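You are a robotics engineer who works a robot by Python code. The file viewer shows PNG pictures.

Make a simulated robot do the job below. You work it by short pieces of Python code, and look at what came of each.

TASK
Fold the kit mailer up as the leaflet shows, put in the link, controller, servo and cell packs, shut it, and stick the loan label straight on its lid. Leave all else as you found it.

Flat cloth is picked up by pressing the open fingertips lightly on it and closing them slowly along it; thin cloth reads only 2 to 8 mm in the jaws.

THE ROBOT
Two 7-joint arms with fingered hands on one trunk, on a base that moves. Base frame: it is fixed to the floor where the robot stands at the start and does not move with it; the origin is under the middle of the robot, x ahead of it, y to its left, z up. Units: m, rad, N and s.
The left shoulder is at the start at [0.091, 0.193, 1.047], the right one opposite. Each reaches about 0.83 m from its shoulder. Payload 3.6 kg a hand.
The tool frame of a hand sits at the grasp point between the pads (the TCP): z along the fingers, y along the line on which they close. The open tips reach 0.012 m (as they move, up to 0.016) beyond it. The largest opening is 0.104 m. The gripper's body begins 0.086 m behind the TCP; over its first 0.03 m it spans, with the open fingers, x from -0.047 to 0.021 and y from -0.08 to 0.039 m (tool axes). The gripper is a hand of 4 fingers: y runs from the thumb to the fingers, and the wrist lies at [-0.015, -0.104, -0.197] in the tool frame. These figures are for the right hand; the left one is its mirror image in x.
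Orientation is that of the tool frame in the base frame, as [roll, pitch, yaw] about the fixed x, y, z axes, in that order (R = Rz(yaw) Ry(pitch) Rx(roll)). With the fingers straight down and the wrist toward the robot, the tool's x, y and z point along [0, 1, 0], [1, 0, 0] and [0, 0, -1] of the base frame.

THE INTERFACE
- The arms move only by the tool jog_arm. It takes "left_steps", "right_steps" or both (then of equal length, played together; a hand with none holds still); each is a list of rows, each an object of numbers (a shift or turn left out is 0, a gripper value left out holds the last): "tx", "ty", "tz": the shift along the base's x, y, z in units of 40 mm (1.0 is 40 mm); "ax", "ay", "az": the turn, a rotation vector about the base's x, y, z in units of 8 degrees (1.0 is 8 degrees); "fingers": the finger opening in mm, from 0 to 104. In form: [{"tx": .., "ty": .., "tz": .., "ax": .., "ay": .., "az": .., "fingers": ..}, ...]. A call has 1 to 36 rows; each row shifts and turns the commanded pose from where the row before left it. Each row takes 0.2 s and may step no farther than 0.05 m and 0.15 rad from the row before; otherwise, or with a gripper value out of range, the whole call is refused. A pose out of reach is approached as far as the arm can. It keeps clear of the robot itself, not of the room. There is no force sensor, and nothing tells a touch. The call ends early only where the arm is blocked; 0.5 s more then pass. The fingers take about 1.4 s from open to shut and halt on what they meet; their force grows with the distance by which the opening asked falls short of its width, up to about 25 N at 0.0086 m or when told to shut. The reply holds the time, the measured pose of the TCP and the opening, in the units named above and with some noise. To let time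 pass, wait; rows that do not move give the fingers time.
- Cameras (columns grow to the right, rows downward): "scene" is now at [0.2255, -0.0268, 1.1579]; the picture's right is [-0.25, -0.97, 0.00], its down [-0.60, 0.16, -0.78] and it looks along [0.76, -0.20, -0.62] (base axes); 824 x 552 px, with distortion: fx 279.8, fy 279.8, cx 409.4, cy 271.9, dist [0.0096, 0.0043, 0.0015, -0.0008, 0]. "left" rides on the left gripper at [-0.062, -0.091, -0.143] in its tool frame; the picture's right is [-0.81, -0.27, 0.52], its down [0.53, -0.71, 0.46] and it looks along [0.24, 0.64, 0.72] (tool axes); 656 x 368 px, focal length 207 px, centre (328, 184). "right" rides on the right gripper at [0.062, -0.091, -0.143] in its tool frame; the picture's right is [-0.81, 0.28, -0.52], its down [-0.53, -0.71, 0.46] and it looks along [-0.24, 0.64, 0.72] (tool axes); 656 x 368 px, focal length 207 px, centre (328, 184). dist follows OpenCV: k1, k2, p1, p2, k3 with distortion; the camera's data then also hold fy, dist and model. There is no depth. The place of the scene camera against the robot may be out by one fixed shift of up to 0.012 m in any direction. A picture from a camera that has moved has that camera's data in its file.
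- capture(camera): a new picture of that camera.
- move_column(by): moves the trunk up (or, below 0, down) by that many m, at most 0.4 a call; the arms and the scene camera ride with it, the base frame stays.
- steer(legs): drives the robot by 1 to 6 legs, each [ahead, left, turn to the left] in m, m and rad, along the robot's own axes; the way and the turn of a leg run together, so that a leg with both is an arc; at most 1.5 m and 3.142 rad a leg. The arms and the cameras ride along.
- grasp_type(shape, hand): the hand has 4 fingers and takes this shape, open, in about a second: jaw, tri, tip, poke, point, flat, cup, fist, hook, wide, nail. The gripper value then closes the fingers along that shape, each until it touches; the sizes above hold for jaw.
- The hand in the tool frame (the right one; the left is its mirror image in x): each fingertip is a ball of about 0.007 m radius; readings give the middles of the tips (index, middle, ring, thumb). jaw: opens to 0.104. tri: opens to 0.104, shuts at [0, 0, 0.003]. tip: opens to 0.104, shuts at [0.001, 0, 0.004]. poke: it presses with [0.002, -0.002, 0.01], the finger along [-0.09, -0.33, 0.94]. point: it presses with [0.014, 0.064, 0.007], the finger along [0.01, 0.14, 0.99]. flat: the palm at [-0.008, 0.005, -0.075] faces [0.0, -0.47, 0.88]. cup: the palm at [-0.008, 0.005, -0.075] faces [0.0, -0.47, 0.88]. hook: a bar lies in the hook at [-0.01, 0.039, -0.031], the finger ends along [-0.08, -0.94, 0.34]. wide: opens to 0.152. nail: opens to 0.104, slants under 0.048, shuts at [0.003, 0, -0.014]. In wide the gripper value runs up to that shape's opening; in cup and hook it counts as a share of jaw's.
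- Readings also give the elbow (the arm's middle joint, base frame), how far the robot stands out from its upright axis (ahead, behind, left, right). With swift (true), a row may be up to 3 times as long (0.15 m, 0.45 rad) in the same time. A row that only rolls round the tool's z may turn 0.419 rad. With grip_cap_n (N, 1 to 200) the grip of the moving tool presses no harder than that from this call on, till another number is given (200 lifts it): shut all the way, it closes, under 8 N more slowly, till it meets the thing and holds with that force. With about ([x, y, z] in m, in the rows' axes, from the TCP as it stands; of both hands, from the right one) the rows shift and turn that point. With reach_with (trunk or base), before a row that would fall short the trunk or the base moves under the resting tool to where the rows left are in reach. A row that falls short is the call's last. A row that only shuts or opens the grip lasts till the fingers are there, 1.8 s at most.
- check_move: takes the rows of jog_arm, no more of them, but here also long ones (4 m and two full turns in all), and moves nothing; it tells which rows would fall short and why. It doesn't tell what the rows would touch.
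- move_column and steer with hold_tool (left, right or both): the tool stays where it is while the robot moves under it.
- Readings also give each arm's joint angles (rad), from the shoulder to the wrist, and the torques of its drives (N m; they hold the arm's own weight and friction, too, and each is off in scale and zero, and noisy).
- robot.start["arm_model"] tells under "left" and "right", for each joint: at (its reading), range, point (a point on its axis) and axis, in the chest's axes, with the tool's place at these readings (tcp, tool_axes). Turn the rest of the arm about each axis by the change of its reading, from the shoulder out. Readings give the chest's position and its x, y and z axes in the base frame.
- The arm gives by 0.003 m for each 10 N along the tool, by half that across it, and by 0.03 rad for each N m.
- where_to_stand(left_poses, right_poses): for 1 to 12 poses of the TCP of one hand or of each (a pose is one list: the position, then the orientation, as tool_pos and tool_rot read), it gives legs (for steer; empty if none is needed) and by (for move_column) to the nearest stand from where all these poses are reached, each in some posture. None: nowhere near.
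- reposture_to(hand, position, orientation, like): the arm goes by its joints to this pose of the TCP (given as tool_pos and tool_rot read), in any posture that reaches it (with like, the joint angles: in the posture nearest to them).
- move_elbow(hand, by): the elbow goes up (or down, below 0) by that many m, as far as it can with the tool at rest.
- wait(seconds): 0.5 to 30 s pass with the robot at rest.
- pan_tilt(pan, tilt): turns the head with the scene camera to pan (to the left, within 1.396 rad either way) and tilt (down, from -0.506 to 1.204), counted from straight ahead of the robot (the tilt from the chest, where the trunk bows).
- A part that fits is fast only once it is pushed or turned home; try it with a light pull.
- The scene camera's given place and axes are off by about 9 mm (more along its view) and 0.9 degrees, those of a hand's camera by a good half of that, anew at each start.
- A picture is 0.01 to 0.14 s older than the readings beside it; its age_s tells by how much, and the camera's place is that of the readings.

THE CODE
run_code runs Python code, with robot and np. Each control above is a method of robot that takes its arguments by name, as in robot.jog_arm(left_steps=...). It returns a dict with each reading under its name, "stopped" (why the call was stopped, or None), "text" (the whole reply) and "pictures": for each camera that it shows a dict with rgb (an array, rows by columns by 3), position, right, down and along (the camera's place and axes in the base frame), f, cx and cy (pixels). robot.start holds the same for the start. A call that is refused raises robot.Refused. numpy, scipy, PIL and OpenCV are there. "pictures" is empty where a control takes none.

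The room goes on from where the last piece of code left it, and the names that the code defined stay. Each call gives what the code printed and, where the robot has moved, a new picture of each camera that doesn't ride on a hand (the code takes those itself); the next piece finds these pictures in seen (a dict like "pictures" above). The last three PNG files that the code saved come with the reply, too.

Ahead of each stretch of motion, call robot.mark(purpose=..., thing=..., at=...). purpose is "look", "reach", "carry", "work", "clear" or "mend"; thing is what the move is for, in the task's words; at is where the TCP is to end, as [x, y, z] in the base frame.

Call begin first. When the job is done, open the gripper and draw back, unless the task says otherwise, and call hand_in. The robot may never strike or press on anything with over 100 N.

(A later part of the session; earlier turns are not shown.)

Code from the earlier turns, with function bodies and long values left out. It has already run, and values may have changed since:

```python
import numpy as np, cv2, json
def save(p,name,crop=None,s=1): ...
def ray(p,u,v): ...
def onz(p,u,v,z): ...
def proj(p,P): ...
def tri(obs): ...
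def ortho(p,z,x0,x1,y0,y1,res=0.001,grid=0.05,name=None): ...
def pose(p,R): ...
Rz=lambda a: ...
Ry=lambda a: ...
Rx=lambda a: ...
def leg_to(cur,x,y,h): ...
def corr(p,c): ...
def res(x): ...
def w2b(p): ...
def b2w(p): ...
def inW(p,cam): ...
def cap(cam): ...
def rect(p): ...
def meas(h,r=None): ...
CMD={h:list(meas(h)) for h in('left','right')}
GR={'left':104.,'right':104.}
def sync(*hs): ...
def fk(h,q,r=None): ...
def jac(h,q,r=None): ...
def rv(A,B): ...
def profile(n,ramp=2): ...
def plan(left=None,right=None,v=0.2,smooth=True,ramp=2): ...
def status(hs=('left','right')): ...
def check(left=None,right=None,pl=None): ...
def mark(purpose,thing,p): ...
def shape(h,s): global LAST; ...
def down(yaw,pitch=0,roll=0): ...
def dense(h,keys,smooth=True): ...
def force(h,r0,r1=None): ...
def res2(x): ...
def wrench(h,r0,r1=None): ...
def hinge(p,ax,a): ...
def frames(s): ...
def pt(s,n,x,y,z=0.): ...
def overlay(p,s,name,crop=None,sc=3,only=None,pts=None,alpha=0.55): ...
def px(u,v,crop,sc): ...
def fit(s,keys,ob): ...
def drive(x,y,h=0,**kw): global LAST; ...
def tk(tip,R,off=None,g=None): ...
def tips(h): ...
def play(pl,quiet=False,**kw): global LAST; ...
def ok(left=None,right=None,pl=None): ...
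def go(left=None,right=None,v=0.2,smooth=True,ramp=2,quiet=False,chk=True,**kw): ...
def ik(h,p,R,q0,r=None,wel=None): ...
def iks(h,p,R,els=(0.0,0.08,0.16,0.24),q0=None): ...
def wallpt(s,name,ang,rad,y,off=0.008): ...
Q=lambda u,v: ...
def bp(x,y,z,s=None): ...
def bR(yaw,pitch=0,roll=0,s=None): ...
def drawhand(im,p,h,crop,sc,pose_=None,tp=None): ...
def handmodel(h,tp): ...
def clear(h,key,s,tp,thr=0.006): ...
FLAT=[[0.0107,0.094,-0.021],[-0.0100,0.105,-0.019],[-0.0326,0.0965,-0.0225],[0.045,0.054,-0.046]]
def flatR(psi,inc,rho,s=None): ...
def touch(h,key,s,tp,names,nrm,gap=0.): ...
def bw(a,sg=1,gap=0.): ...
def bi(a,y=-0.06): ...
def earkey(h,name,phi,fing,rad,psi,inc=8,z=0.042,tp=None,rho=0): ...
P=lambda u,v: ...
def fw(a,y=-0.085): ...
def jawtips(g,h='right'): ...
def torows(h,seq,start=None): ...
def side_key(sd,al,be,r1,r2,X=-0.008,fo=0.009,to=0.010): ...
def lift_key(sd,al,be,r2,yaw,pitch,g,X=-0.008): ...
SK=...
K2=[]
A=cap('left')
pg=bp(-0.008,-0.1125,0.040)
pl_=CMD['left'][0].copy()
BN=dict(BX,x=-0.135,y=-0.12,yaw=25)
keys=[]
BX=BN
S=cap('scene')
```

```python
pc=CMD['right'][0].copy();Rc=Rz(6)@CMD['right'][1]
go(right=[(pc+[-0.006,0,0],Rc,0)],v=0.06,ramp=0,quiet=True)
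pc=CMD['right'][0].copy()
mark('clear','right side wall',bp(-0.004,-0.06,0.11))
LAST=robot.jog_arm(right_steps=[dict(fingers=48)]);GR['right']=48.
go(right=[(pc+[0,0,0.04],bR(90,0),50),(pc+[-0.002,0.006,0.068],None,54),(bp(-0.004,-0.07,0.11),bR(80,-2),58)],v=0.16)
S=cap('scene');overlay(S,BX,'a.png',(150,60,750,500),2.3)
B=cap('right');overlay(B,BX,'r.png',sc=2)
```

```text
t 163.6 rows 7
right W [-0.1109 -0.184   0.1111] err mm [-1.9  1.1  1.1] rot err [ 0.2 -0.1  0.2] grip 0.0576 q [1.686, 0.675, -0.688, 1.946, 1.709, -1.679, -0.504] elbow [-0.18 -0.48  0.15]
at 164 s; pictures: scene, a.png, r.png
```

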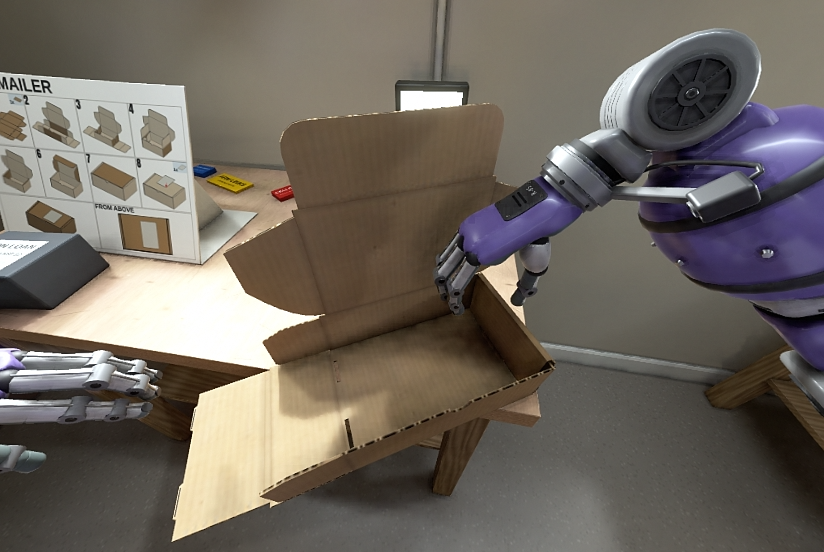

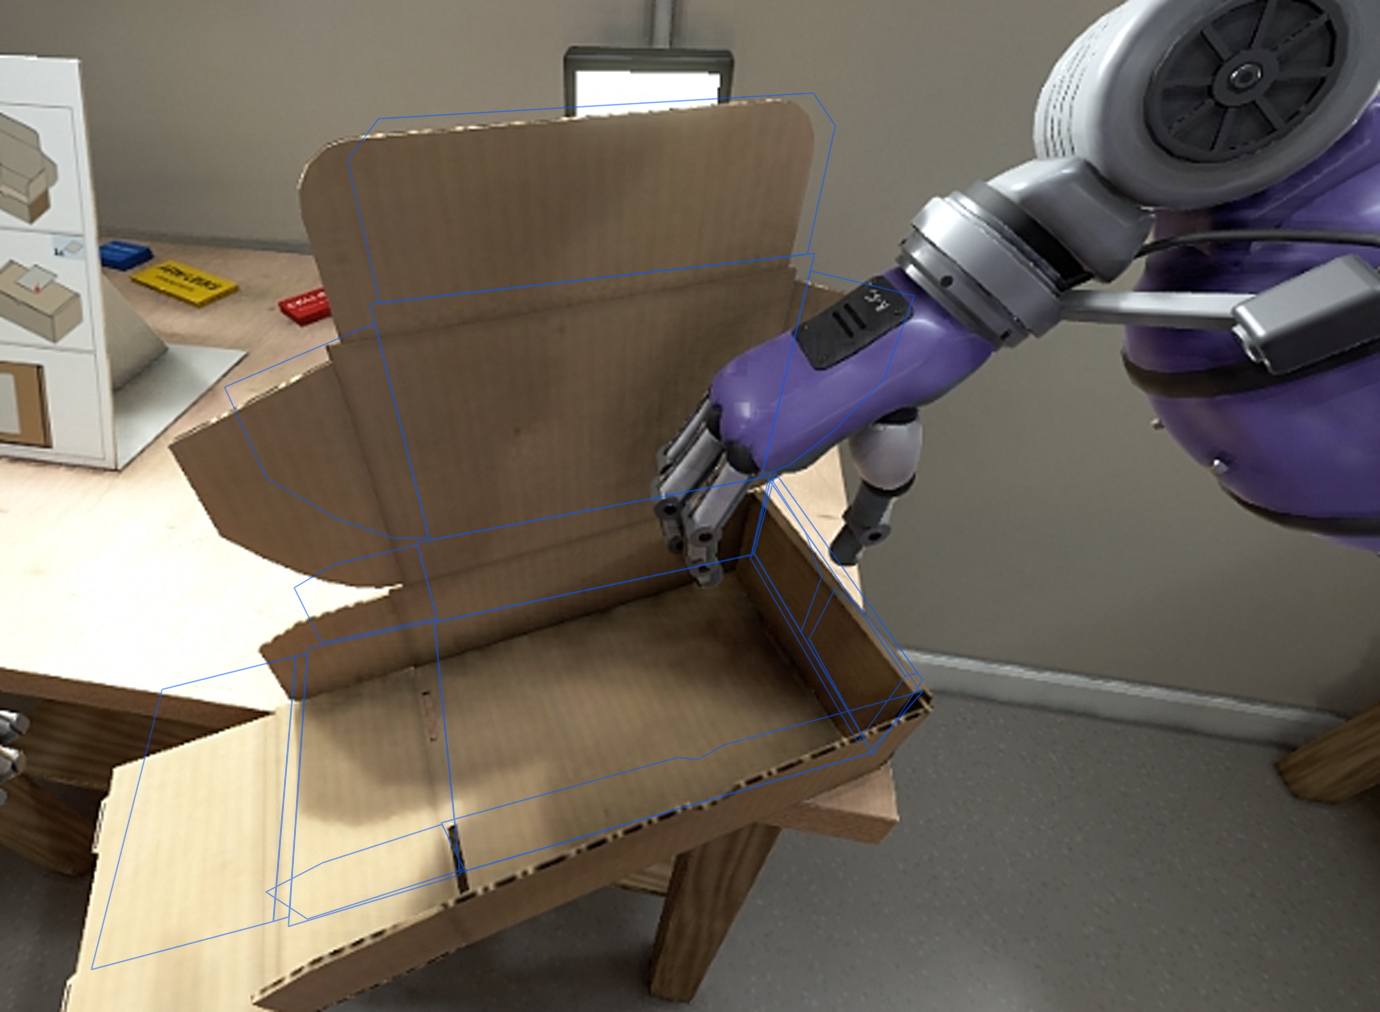

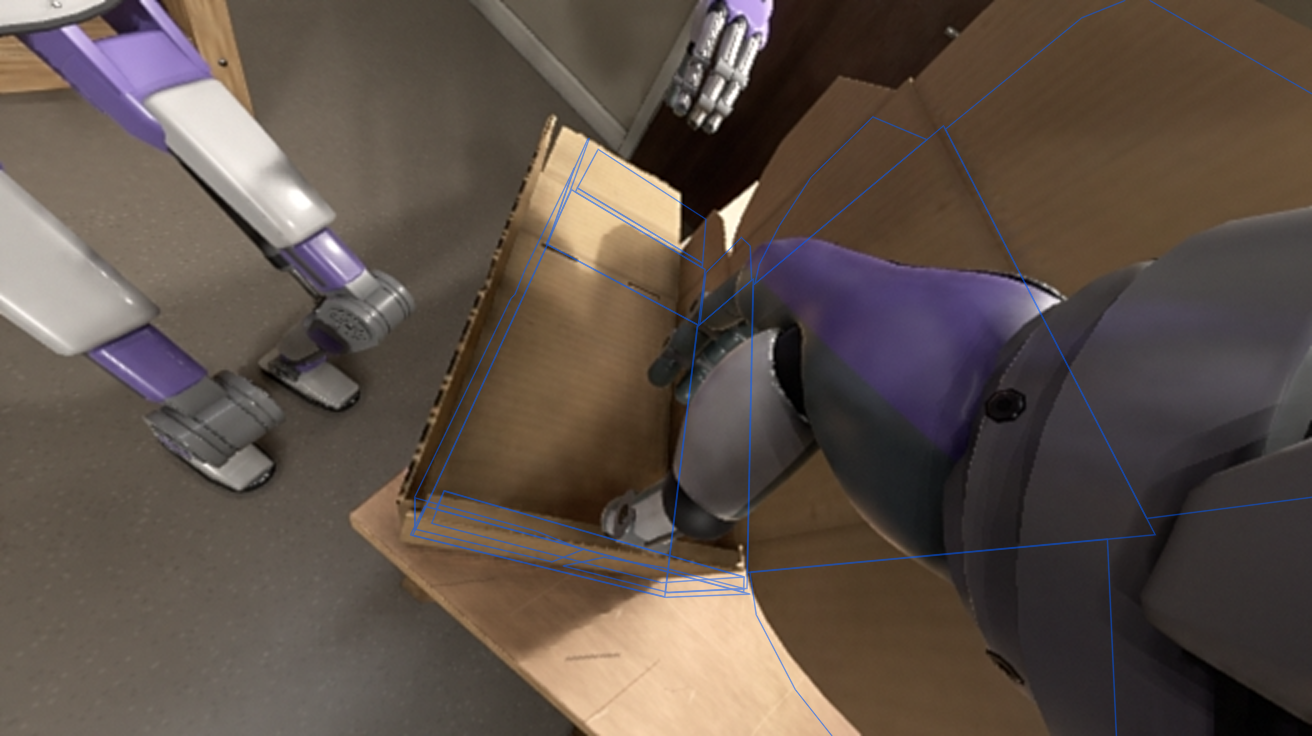

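```python
P=lambda u,v:np.array(px(u,v,(150,60),2.3))
ob=[(S,'soL',0.071,0.280,P(113,768)),(S,'soL',-0.071,0.280,np.array([173.,541.])),(S,'base',0.079,0.1145,P(415,668)),(S,'efL',-0.137,0.1875,P(252,1002)),(S,'front',-0.156,-0.1145,P(930,708)),(S,'ebL',0.137,0.1875,P(259,650)),(S,'ebL',0.081,0.1875,P(290,699)),(S,'duL',0.274,0.176,P(171,443)),(S,'lid',0.305,0.107,P(326,346)),(S,'lid',0.305,-0.107,P(794,267)),(S,'back',0.155,0.1145,P(402,587)),(S,'base',0.056,0.112,P(426,692)),(S,'base',-0.025,0.112,P(451,826))]
BX=fit(dict(BX,yaw=31,x=-0.16),['x','y','yaw','back','lid','front','soL'],ob)
print([bp(a,b,0)[:2].round(3).tolist() for a,b in((-.077,-.117),(.077,-.117),(.077,.117),(-.077,.117))])
for x0,y0,yaw,g in((0.008,-0.05,70,66),(0.005,-0.05,60,70),(0.01,-0.052,80,60)):
    k=(bp(x0,y0,0.013),bR(yaw,-2));print(clear('right',k,BX,jawtips(g),0.012),(jawtips(g)@k[1].T+k[0]).round(3)[:,:2].tolist(),ik('right',k[0],k[1],np.array(LAST['right_joint angles']))[0].round(2))
```

```text
fit {'x': -0.1567, 'y': -0.1203, 'yaw': 30.173, 'back': 90.8108, 'lid': -1.749, 'front': 86.3732, 'soL': -0.1736} res [1.1, 0.1, -0.8, 0.2, 0.7, -2.2, 0.2, -0.0, 0.2, -0.1, -0.0, -0.7, 0.8, 0.4, -0.9, 0.3, 1.7, -0.9, 0.5, -0.4, -4.6, 1.3, 0.3, 0.4, 0.6, 0.3]
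[[-0.164, -0.26], [-0.031, -0.183], [-0.149, 0.02], [-0.282, -0.058]]
['base:M0 -2', 'efR:T5 12', 'spR:T5 9', 'siR:T5 7', 'TABLE:M0 0'] [[-0.138, -0.121], [-0.121, -0.118], [-0.104, -0.114], [-0.117, -0.2]] [ 1.47  0.68 -0.79  2.02  1.47 -1.49 -0.49]
['base:M0 -2', 'back:R3 9', 'spR:T5 12', 'siR:T5 10', 'TABLE:M0 0'] [[-0.133, -0.119], [-0.116, -0.119], [-0.099, -0.118], [-0.127, -0.204]] [ 1.43  0.71 -0.77  2.11  1.37 -1.45 -0.29]
['base:M0 -2', 'efR:T5 9', 'ebR:T5 10', 'soR:T5 10', 'spR:T5 6', 'siR:T5 3', 'TABLE:M0 0'] [[-0.14, -0.128], [-0.124, -0.122], [-0.109, -0.115], [-0.109, -0.196]] [ 1.5   0.65 -0.8   1.94  1.55 -1.55 -0.67]
at 164 s; pictures: none, as the robot has not moved
```

```python
BX.update(soL=0,lid=-1)
FLATL=(np.array(FLAT)*[-1,1,1]).tolist()
for rho in(80,-80): print(rho,(flatR(-90,10,rho)@(np.array(FLATL[3])-FLATL[1])).round(3))
RHO=80 if (flatR(-90,10,80)@(np.array(FLATL[3])-FLATL[1]))[2]>0 else -80
def earL(name,phi,rad,psi,z=0.041): return earkey('left',name,phi,1,rad,psi,inc=12,z=z,tp=FLATL,rho=RHO)
kb=[];kf=[];q=np.array(LAST['left_joint angles'])
for phi,psi in((0,-96),(25,-94),(50,-90),(75,-86),(100,-82),(120,-80),(138,-78)):
    k,w=earL('ebL',phi,0.055,psi);kb.append(k);q,ep,er,pts=ik('left',k[0],k[1],q);print(phi,w,clear('left',k,dict(BX,ebL=phi),FLATL),q.round(2),round(ep,3),pts[5].round(2))
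for phi,psi in((0,-76),(25,-80),(50,-85),(75,-90),(100,-92),(120,-92),(138,-92)):
    k,w=earL('efL',phi,0.055,psi);kf.append(k);q,ep,er,pts=ik('left',k[0],k[1],q);print(phi,w,clear('left',k,dict(BX,efL=phi,ebL=90),FLATL),q.round(2),round(ep,3),pts[5].round(2))
mark('work','kit mailer: hold the base',bp(0.008,-0.048,0.006))
RHd=bR(68,-2)
go(right=[(bp(0.008,-0.048,0.10),RHd,66),(bp(0.008,-0.048,0.02),RHd,66)],left=[([-0.36,0.24,0.05],down(-58,20))],v=0.16,quiet=True)
go(right=[bp(0.008,-0.048,0.005)],v=0.06,ramp=0)
shape('left','flat');print(tips('left'),tips('right'))
```

```text
80 [-0.041  0.053 -0.043]
-80 [-0.032  0.036  0.064]
0 ebL:I0 at 0.140,0.176 ['ebL:I0 0'] [ 0.77  0.87  0.03  1.66  2.22 -1.76  0.12] 0.0 [-0.22  0.33  0.1 ]
25 ebL:I0 at 0.140,0.178 ['ebL:I0 0'] [ 0.59  0.87  0.15  1.82  2.22 -1.69  0.15] 0.0 [-0.25  0.32  0.1 ]
50 ebL:M0 at 0.118,0.170 ['ebL:M0 0'] [ 0.43  0.83  0.25  1.99  2.18 -1.58  0.22] 0.0 [-0.28  0.29  0.1 ]
75 ebL:M0 at 0.118,0.170 ['ebL:M0 -0'] [ 0.34  0.78  0.29  2.13  2.12 -1.48  0.28] 0.0 [-0.3   0.26  0.1 ]
100 ebL:M0 at 0.118,0.170 ['ebL:M0 0'] [ 0.31  0.73  0.26  2.23  2.03 -1.37  0.36] 0.0 [-0.31  0.23  0.1 ]
120 ebL:M0 at 0.118,0.169 ['ebL:M0 -0'] [ 0.34  0.72  0.2   2.26  1.96 -1.3   0.41] 0.0 [-0.31  0.21  0.1 ]
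138 ebL:M0 at 0.118,0.169 ['ebL:M0 0'] [ 0.38  0.7   0.15  2.27  1.9  -1.25  0.46] 0.0 [-0.3  0.2  0.1]
0 efL:M0 at -0.118,0.170 ['efL:M0 0'] [-0.09  0.24  0.74  2.51  2.02 -1.73  0.3 ] 0.003 [-0.46  0.21  0.1 ]
25 efL:M0 at -0.118,0.170 ['efL:M0 0'] [ 0.03  0.35  0.68  2.44  2.04 -1.72  0.36] 0.0 [-0.42  0.23  0.11]
50 efL:M0 at -0.118,0.170 ['efL:M0 -0'] [ 0.18  0.45  0.57  2.34  2.04 -1.73  0.39] 0.0 [-0.38  0.24  0.11]
75 efL:M0 at -0.118,0.169 ['efL:M0 0'] [ 0.33  0.51  0.43  2.26  2.03 -1.75  0.41] 0.0 [-0.33  0.24  0.11]
100 efL:M0 at -0.118,0.170 ['efL:M0 -0'] [ 0.42  0.51  0.33  2.24  1.99 -1.73  0.44] 0.0 [-0.31  0.22  0.11]
120 efL:M0 at -0.118,0.170 ['efL:M0 -0'] [ 0.44  0.49  0.27  2.26  1.95 -1.7   0.47] 0.0 [-0.3   0.21  0.11]
138 efL:M0 at -0.118,0.170 ['efL:M0 -0'] [ 0.45  0.47  0.22  2.3   1.9  -1.67  0.49] 0.0 [-0.3   0.19  0.11]
t 167.1 rows 2
right W [-0.1276 -0.1573  0.0145] err mm [-2.   0.5  9.5] rot err [ 1.7 -0.1  0.1] grip 0.0653 q [1.45, 0.695, -0.777, 2.049, 1.457, -1.452, -0.456] elbow [-0.22 -0.49  0.1 ]
left flat [[-0.011, 0.0925, -0.0212], [0.0097, 0.1014, -0.0138], [0.0322, 0.0928, -0.019], [-0.0471, 0.0528, -0.0455]] 0.0
[[-0.3271  0.1671  0.1012]
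 [-0.3038  0.169   0.0974]
 [-0.29    0.1893  0.0994]
 [-0.382   0.1864  0.1103]] [[-0.1391 -0.1183  0.0103]
 [-0.1224 -0.1174  0.0112]
 [-0.1073 -0.114   0.0135]
 [-0.1206 -0.1976  0.0113]]
at 168 s; pictures: scene
```

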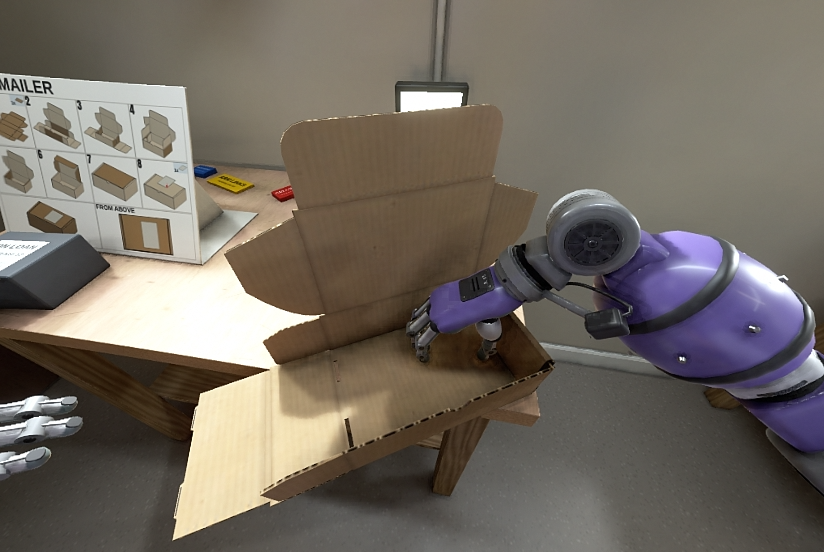

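```python
ML=FLATL[1];Re=flatR(-94,12,RHO)
pre=[tk(bp(0.05,0.25,0.07),flatR(-92,12,-55),ML),tk(bp(0.098,0.215,0.045),Re,ML),tk(bp(0.100,0.18,0.042),Re,ML)]
post=[tk(bp(0.012,0.125,0.042),flatR(-84,12,RHO),ML),tk(bp(-0.02,0.20,0.043),flatR(-86,12,RHO),ML)]
for k in plan(left=pre+kb[:1],v=0.1)['left']: 
    c=clear('left',k,BX,FLATL)
    if c: print(c)
mark('work','left back ear',kb[-1][0])
pl=plan(left=pre+kb,v=0.18);assert ok(pl=pl);play(pl,quiet=True)
S=cap('scene');overlay(S,dict(BX,ebL=138),'b.png',(150,230,550,550),3.2)
go(left=post,v=0.17)
S=cap('scene');overlay(S,dict(BX,ebL=90),'a.png',(150,230,550,550),3.2)
```

```text
['ebL:I0 5']
['ebL:I0 0']
t 175.5 rows 7
left W [-0.3741  0.0745  0.0573] err mm [ 2.1  2.1 -1.9] rot err [ 0.4 -0.2  0.4] grip 0.0961 q [-0.291, 1.026, 0.641, 2.182, 2.416, -1.33, -0.084] elbow [-0.66  0.29  0.14]
at 176 s; pictures: scene, b.png, a.png
```

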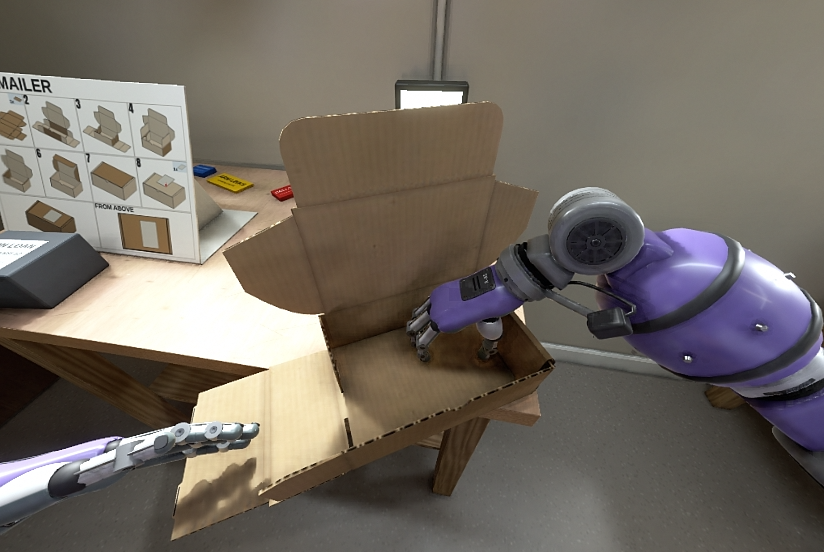

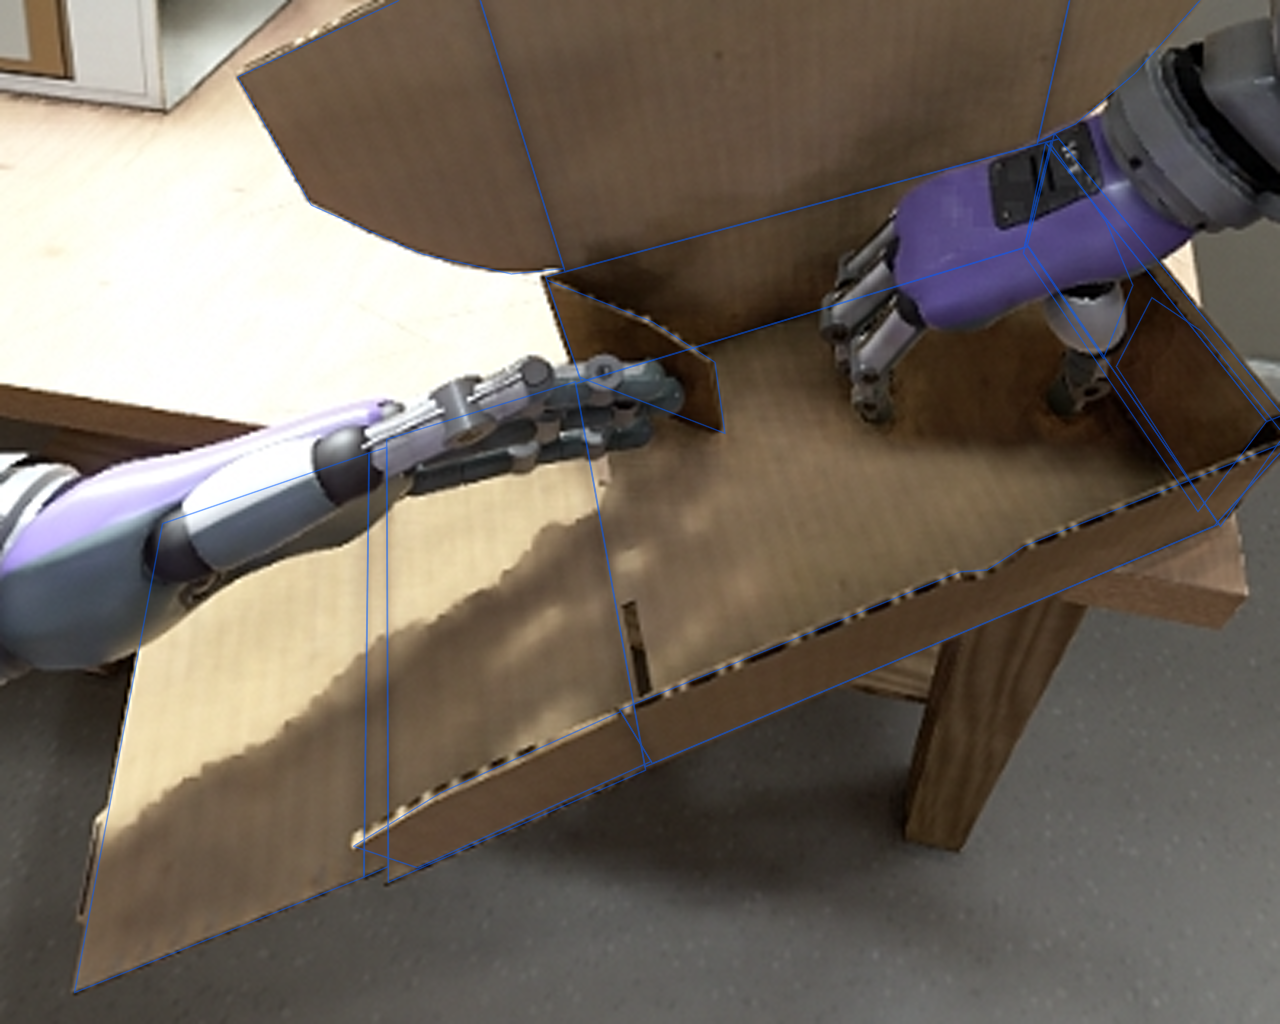

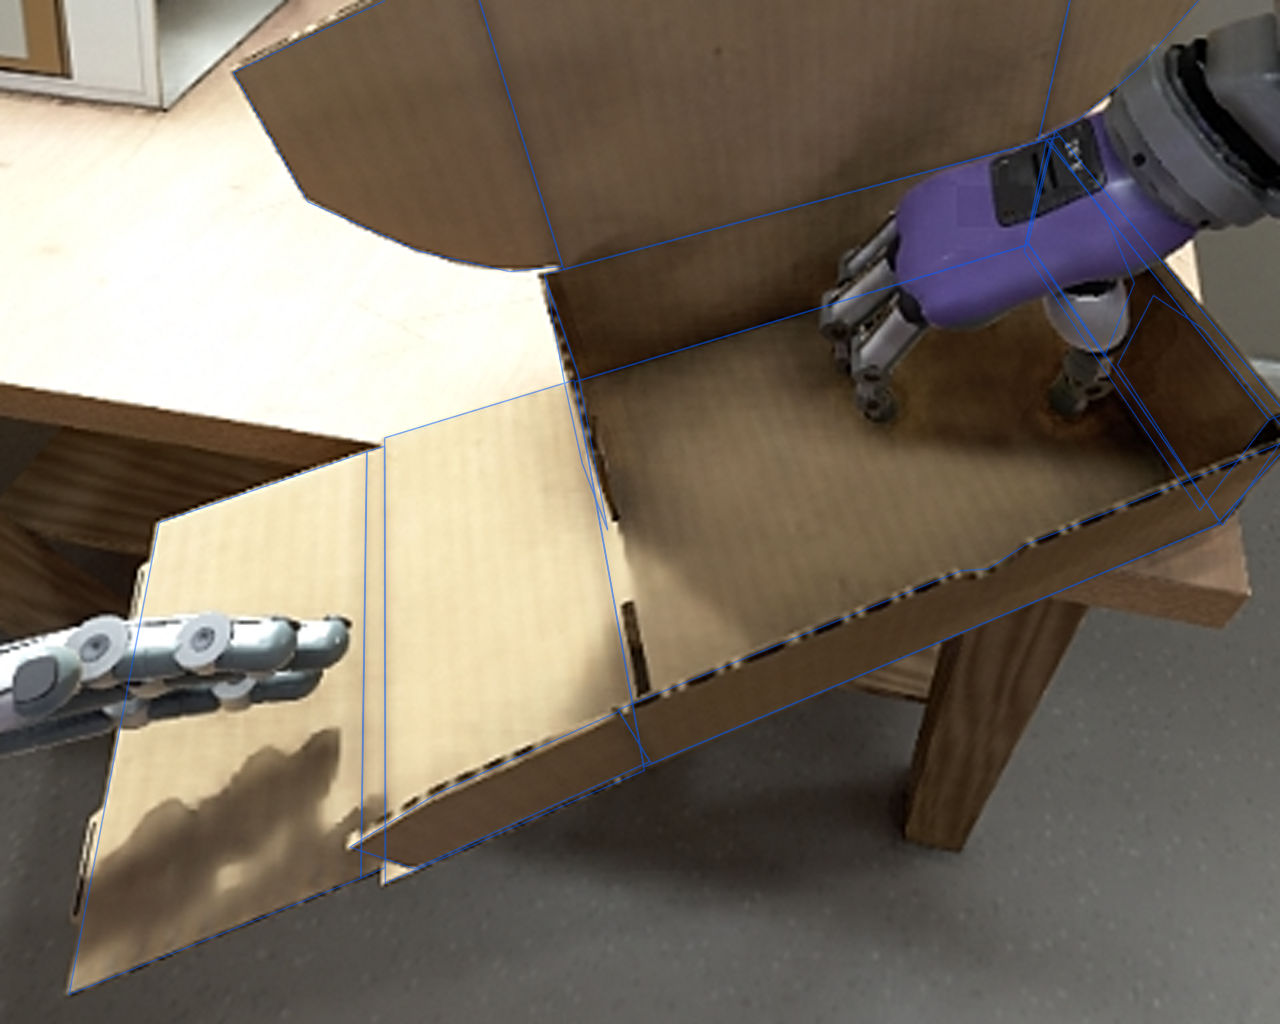

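```python
BX['ebL']=92
kf=[earL('efL',phi,0.055,psi,z=0.038)[0] for phi,psi in((0,-84),(25,-85),(50,-88),(75,-90),(100,-92),(120,-92),(140,-92))]
Re=flatR(-86,12,RHO)
pre=[tk(bp(-0.075,0.213,0.043),Re,ML),tk(bp(-0.10,0.203,0.042),Re,ML),tk(bp(-0.102,0.18,0.04),Re,ML)]
post=[tk(bp(-0.018,0.125,0.042),flatR(-92,12,RHO),ML),tk(bp(-0.005,0.20,0.05),flatR(-92,12,-65),ML)]
for k in plan(left=pre+kf[:1],v=0.1)['left']: 
    c=clear('left',k,BX,FLATL)
    if c: print(c)
mark('work','left front ear',kf[-1][0])
pl=plan(left=pre+kf,v=0.16);assert ok(pl=pl);play(pl,quiet=True)
S=cap('scene');overlay(S,dict(BX,efL=138),'b.png',(150,230,550,550),3.2)
go(left=post,v=0.17)
S=cap('scene');overlay(S,dict(BX,efL=90),'a.png',(150,230,550,550),3.2)
```

```text
['efL:M1 4']
['efL:M1 -1']
t 179.9 rows 7
left W [-0.3582  0.0965  0.0482] err mm [ 0.7  1.5 -1. ] rot err [ 0.2 -0.   0.4] grip 0.0961 q [-0.075, 1.098, 0.539, 2.105, 2.342, -1.428, -0.241] elbow [-0.62  0.3   0.14]
at 180 s; pictures: scene, b.png, a.png
```

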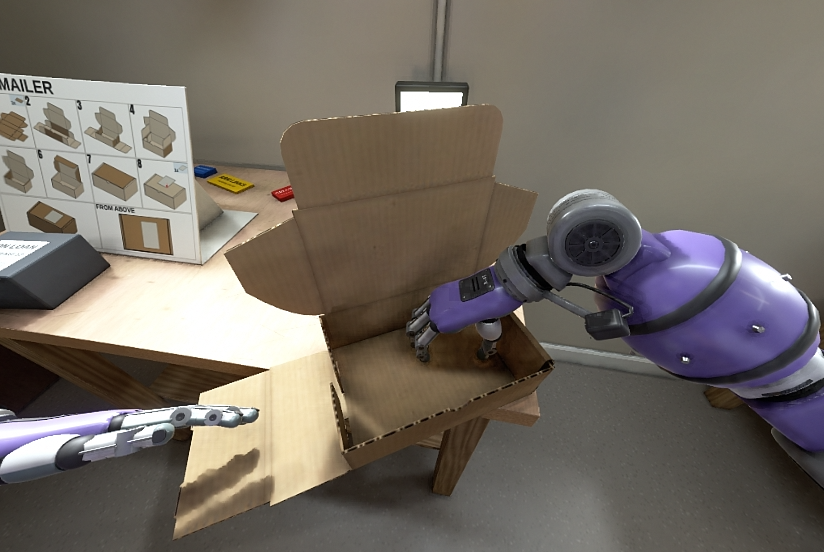

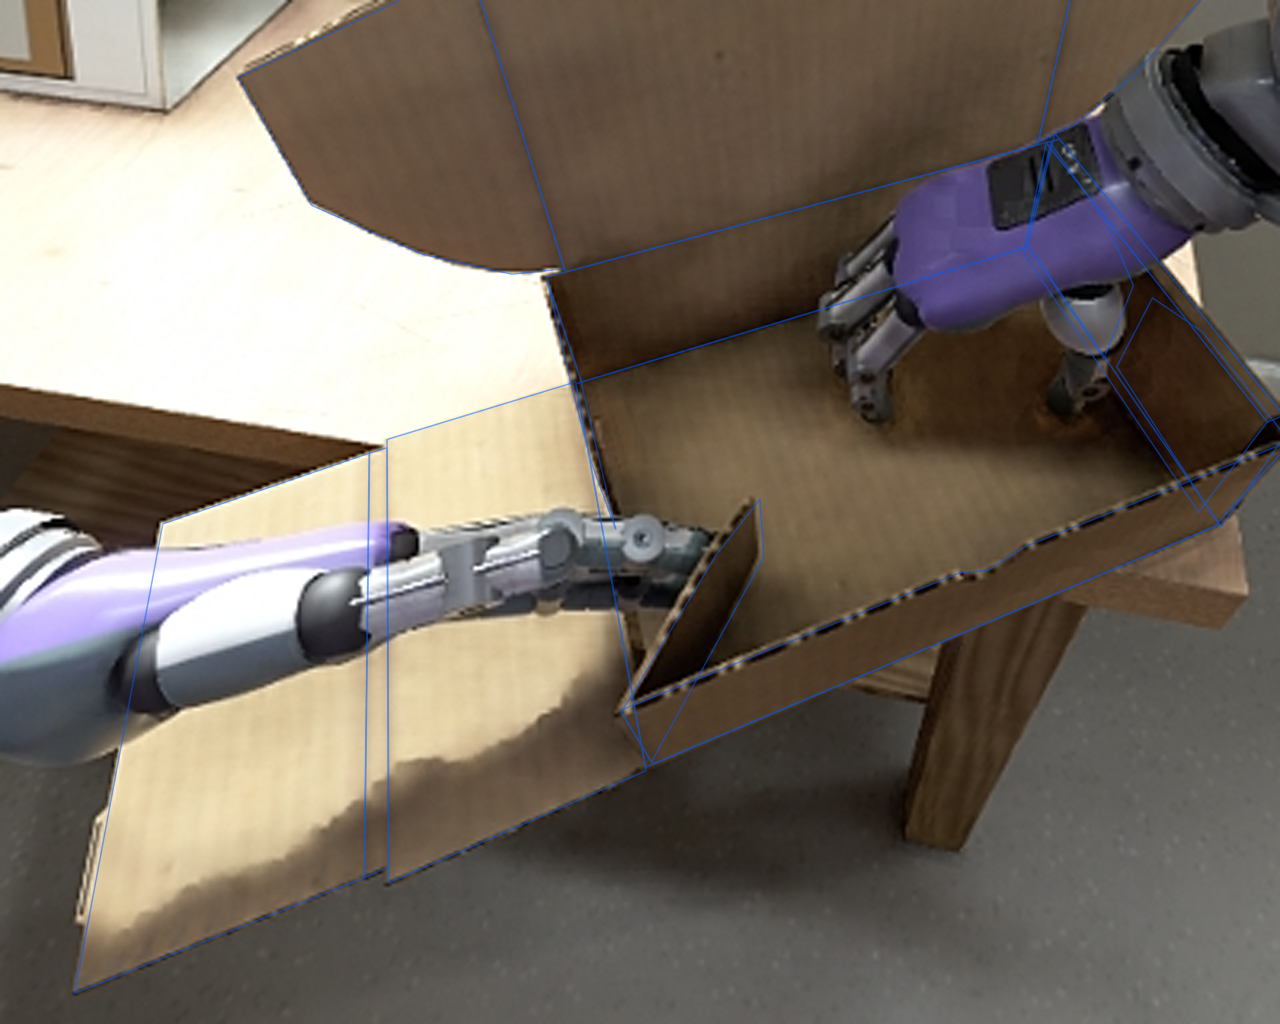

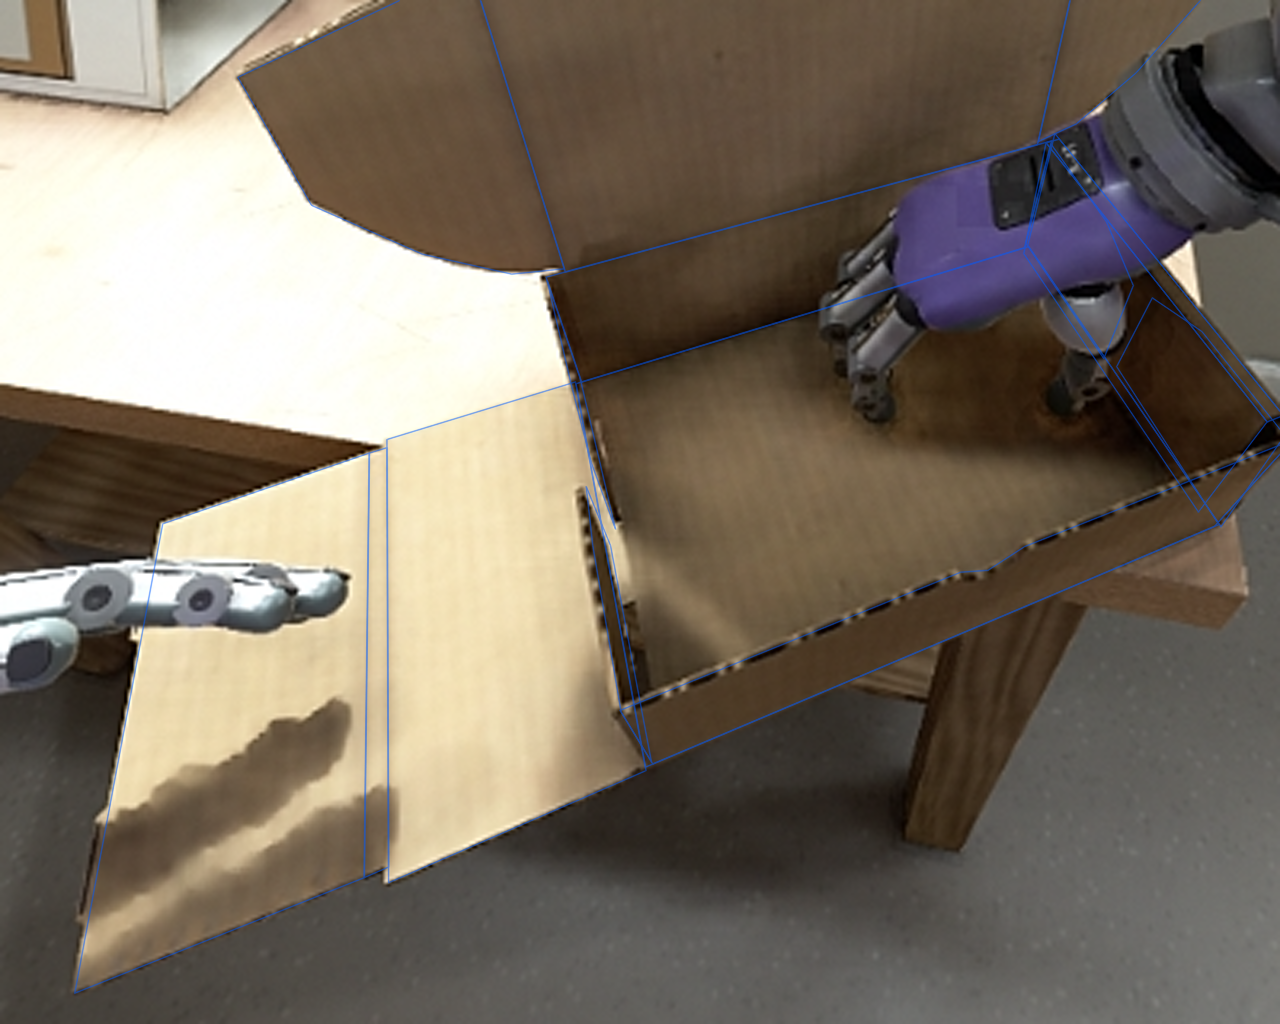

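```python
BX.update(efL=88,ebL=91)
LKL=[(-4,0,0.03,80,80,80),(10,12,0.03,80,80,80),(30,22,0.032,84,80,78),(50,26,0.036,88,78,76),(70,30,0.04,90,72,74)]
q=np.array([0.2,0.5,0.4,1.8,2.3,-1.3,-1.3]);K1=[];K2=[]
def handgap(kl,tl,kr=None,tr=None):
    kr=kr or meas('right');a=handmodel('left',tl);b=handmodel('right',tr if tr is not None else LAST['right_fingertips'])
    A_=a[:,:3]@kl[1].T+kl[0];B_=b[:,:3]@kr[1].T+kr[0]
    return round(float((np.linalg.norm(A_[:,None]-B_[None],axis=2)-a[:,3,None]-b[None,:,3]).min()),3)
for a in LKL:
    k,w,s=lift_key('L',*a);K1.append(k);q,ep,er,pts=ik('left',k[0],k[1],q);print(a[:2],w,clear('left',k,s,jawtips(k[2],'left'),0.015),q.round(2),round(ep,3),pts[5].round(2))
for a in SK:
    k,pi,s=side_key('L',*a);K2.append(k);q,ep,er,pts=ik('left',k[0],k[1],q);print(a[:2],round(pi),round(k[2]),clear('left',k,s,jawtips(k[2],'left')),q.round(2),round(ep,3),pts[5].round(2),handgap(k,jawtips(k[2],'left')))
```

```text
(-4, 0) siL:M3 at 0.004,0.267 ['siL:M3 -0'] [ 0.23  0.22  0.44  1.53  2.41 -1.65 -1.87] 0.0 [-0.41  0.26 -0.15]
(10, 12) siL:M2 at 0.005,0.261 ['siL:M2 0'] [ 0.17  0.23  0.49  1.73  2.45 -1.55 -1.74] 0.0 [-0.41  0.26 -0.1 ]
(30, 22) siL:I0 at -0.008,0.236 ['siL:I0 -0'] [ 0.17  0.27  0.47  1.9   2.46 -1.45 -1.6 ] 0.0 [-0.39  0.26 -0.05]
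(50, 26) siL:I0 at -0.008,0.240 ['siL:I0 -0'] [ 0.21  0.31  0.43  2.04  2.43 -1.34 -1.48] 0.0 [-0.36  0.24 -0.  ]
(70, 30) siL:M0 at 0.009,0.244 ['siL:M0 0'] [ 0.26  0.39  0.35  2.18  2.3  -1.19 -1.33] 0.0 [-0.34  0.22  0.05]
(89, 36) 69 65 ['efL:T0 1', 'soL:T0 0', 'siL:M0 -1'] [ 0.31  0.39  0.21  2.27  2.14 -1.05 -1.24] 0.0 [-0.32  0.18  0.06] 0.105
(90, 60) 51 68 ['efL:T0 0', 'soL:T0 0', 'siL:M0 -1'] [ 0.43  0.59  0.15  2.41  1.81 -0.97 -0.83] 0.0 [-0.31  0.16  0.13] 0.08
(90, 90) 30 66 ['efL:T0 0', 'soL:T0 0', 'siL:M0 -1'] [ 0.74  0.71 -0.05  2.49  1.45 -1.19 -0.34] 0.0 [-0.29  0.13  0.2 ] 0.053
(90, 115) 15 58 ['efL:T0 0', 'soL:T0 0', 'siL:M0 -1'] [ 1.01  0.7  -0.27  2.48  1.32 -1.44 -0.12] 0.0 [-0.27  0.09  0.23] 0.041
(90, 135) 5 48 ['efL:T0 0', 'soL:T0 0', 'siL:M0 -1'] [ 1.14  0.67 -0.4   2.46  1.27 -1.59 -0.03] 0.0 [-0.26  0.07  0.24] 0.037
(90, 155) -2 33 ['efL:T0 -0', 'soL:T0 -0', 'siL:M0 -1'] [ 1.22  0.65 -0.48  2.43  1.25 -1.7   0.02] 0.0 [-0.25  0.06  0.24] 0.041
(90, 170) -5 20 ['efL:T0 -0', 'soL:T0 -0', 'siL:M0 -1'] [ 1.24  0.65 -0.51  2.42  1.25 -1.73  0.03] 0.0 [-0.25  0.05  0.24] 0.047
(90, 180) -4 11 ['efL:T0 -0', 'ebL:M0 3', 'soL:T0 -0', 'siL:M0 -1'] [ 1.21  0.67 -0.49  2.43  1.25 -1.72  0.01] 0.0 [-0.25  0.06  0.24] 0.054
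at 180 s; pictures: none, as the robot has not moved
```

```python
mark('reach','left side wall',K1[0][0])
go(left=[tk(bp(0.0,0.285,0.04),flatR(-86,2,-25),ML),tk(bp(0.0,0.33,0.0),flatR(-80,-25,0),ML)],quiet=True)
shape('left','jaw');print(tips('left'))
R0k=K1[0][1]
app=[(K1[0][0]+bp(0,0.06,-0.018)-bp(0,0,0),R0k,85),(K1[0][0]+bp(0,0.01,-0.01)-bp(0,0,0),R0k,80)]
pl=plan(left=app,v=0.1)
for k in pl['left']: 
    c=clear('left',k,BX,jawtips(k[2],'left'))
    if c: print(c)
print('whole path ok',ok(left=app+K1+K2))
mark('work','left side wall',K2[0][0])
go(left=app+K1+K2[:1],v=0.16)
print(tips('left'))
S=cap('scene');overlay(S,dict(BX,soL=89,siL=36,efL=90,ebL=90),'a.png',(150,180,550,520),3.2)
B=cap('right');overlay(B,None,'r.png',(160,0,480,250),4)
```

```text
left jaw [[-0.0058, 0.0597, 0.0025], [0.0112, 0.0627, 0.0033], [0.0282, 0.067, -0.003], [-0.0096, -0.0521, 0.0048]] 0.0993
[[-0.3406  0.1632 -0.0515]
 [-0.3261  0.1724 -0.0496]
 [-0.3147  0.1853 -0.0423]
 [-0.3859  0.2105 -0.1422]]
whole path ok True
t 188.0 rows 17
left W [-0.2221 -0.0229  0.0918] err mm [0.2 0.6 0.7] rot err [-0.5 -0.2  0. ] grip 0.0642 q [0.321, 0.356, 0.225, 2.272, 2.122, -1.072, -1.227] elbow [-0.59  0.14 -0.04]
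[[-0.2183 -0.0411  0.1268]
 [-0.2045 -0.031   0.1271]
 [-0.1913 -0.022   0.1301]
 [-0.2277 -0.0134  0.055 ]]
at 188 s; pictures: scene, a.png, r.png
```

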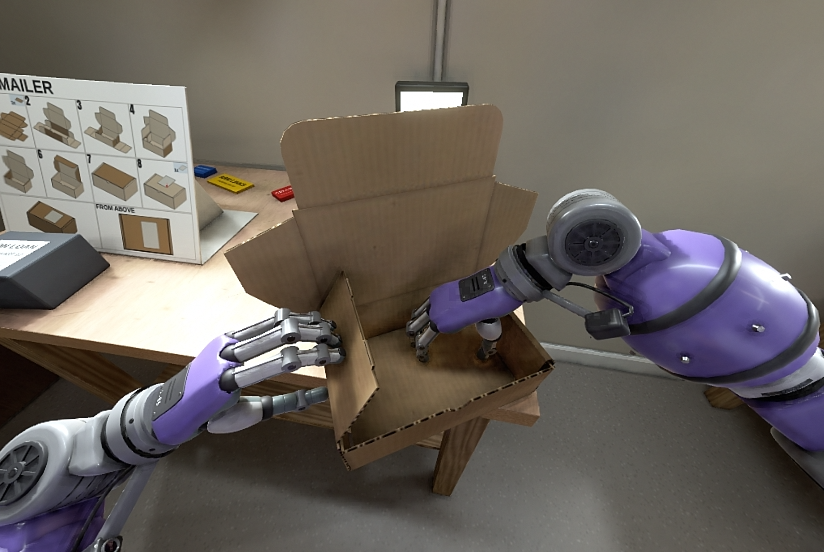

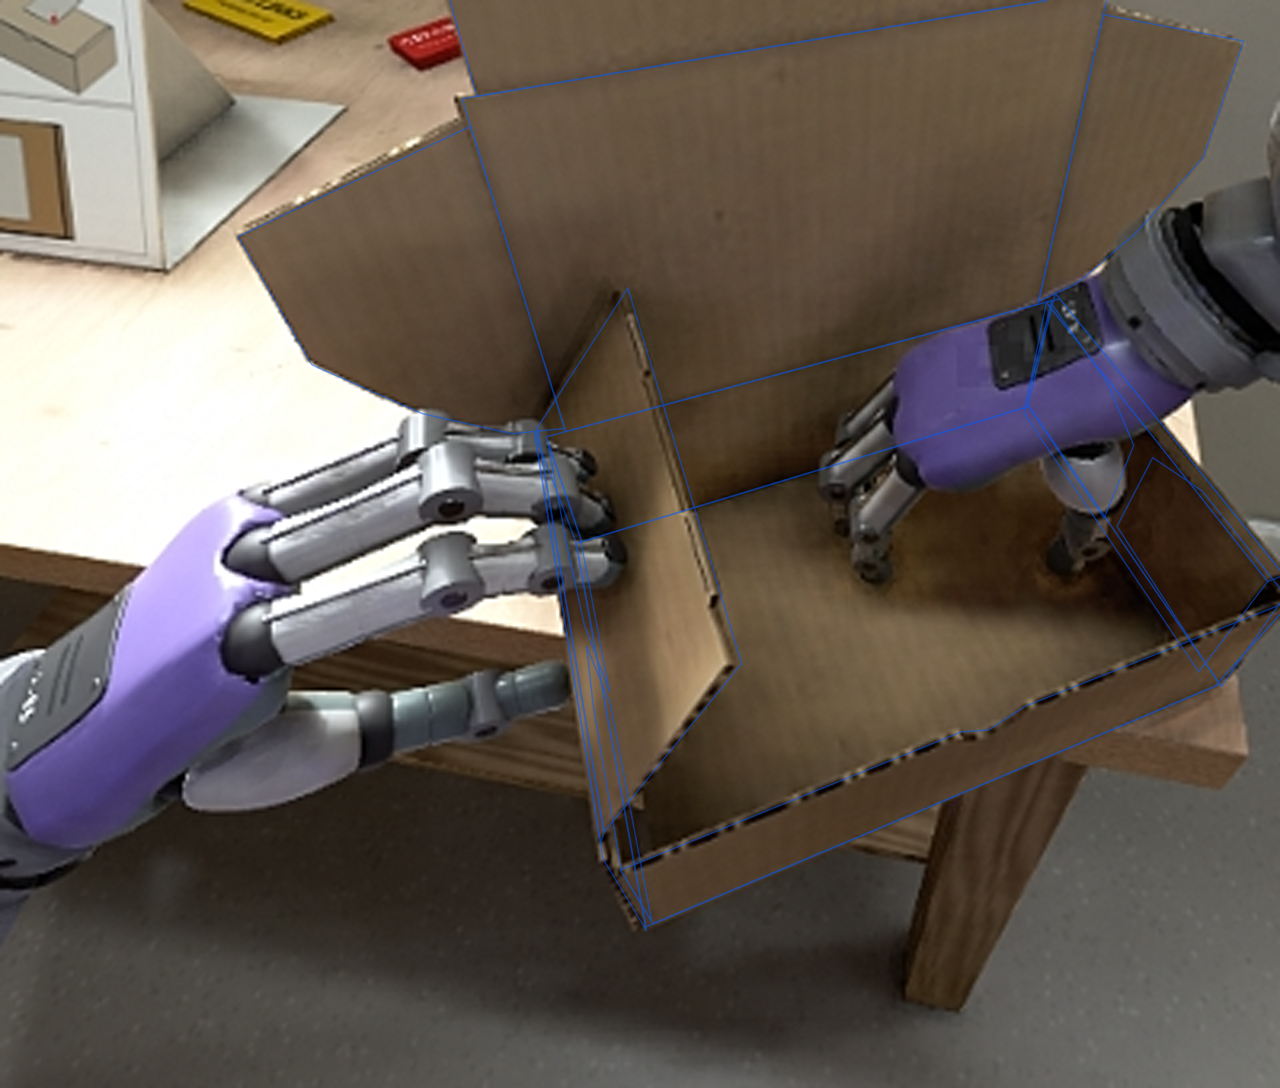

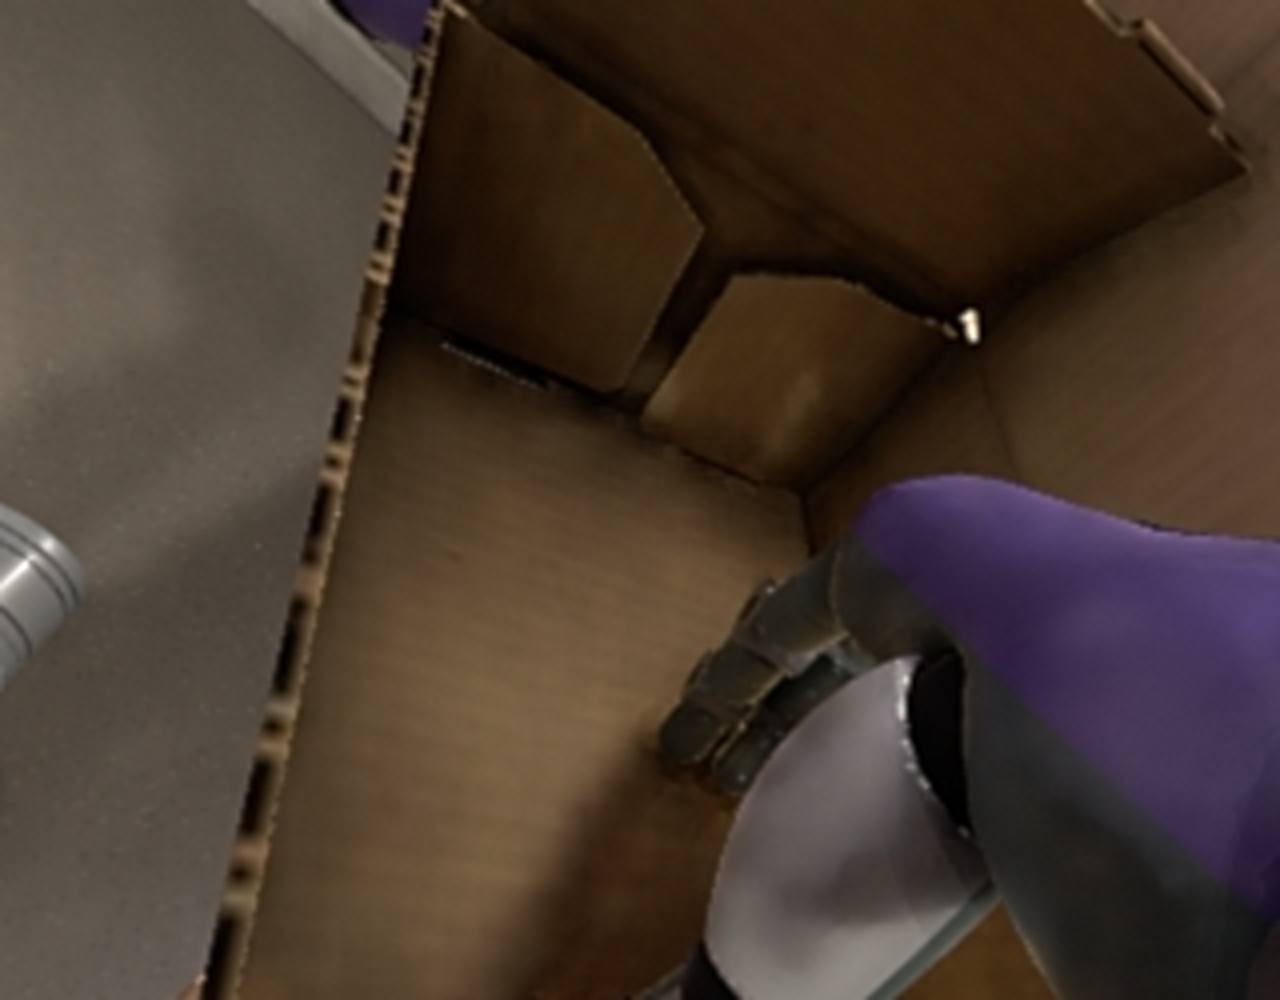

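```python
BX.update(efL=90,ebL=90,soL=90)
pg=bp(-0.008,0.1125,0.040)
mark('work','left side wall',pg)
go(left=K2[1:6]+[(bp(-0.008,0.108,0.038),bR(-90,-2),20)],v=0.12)
go(left=[(pg,bR(-90,5),0)],v=0.03,ramp=0)
print(tips('left'))
S=cap('scene');overlay(S,None,'a.png',(270,280,470,490),5)
B=cap('right');overlay(B,None,'r.png',(200,0,440,200),5)
```

```text
t 192.6 rows 20
left W [-0.2164 -0.0304  0.0363] err mm [ 1.5  0.6 -1.7] rot err [ 0.1 -0.1 -0. ] grip 0.0332 q [1.276, 0.768, -0.579, 2.438, 1.286, -1.567, 0.042] elbow [-0.39  0.26  0.08]
t 194.6 rows 7
left W [-0.2193 -0.0268  0.0381] err mm [ 0.9  0.3 -1.9] rot err [ 0.1 -0.   0.1] grip 0.0207 q [1.136, 0.852, -0.466, 2.471, 1.318, -1.412, -0.042] elbow [-0.43  0.28  0.08]
[[-0.2149 -0.046   0.0352]
 [-0.2005 -0.0372  0.0362]
 [-0.1862 -0.0291  0.04  ]
 [-0.2257 -0.0157  0.0342]]
at 195 s; pictures: scene, a.png, r.png
```

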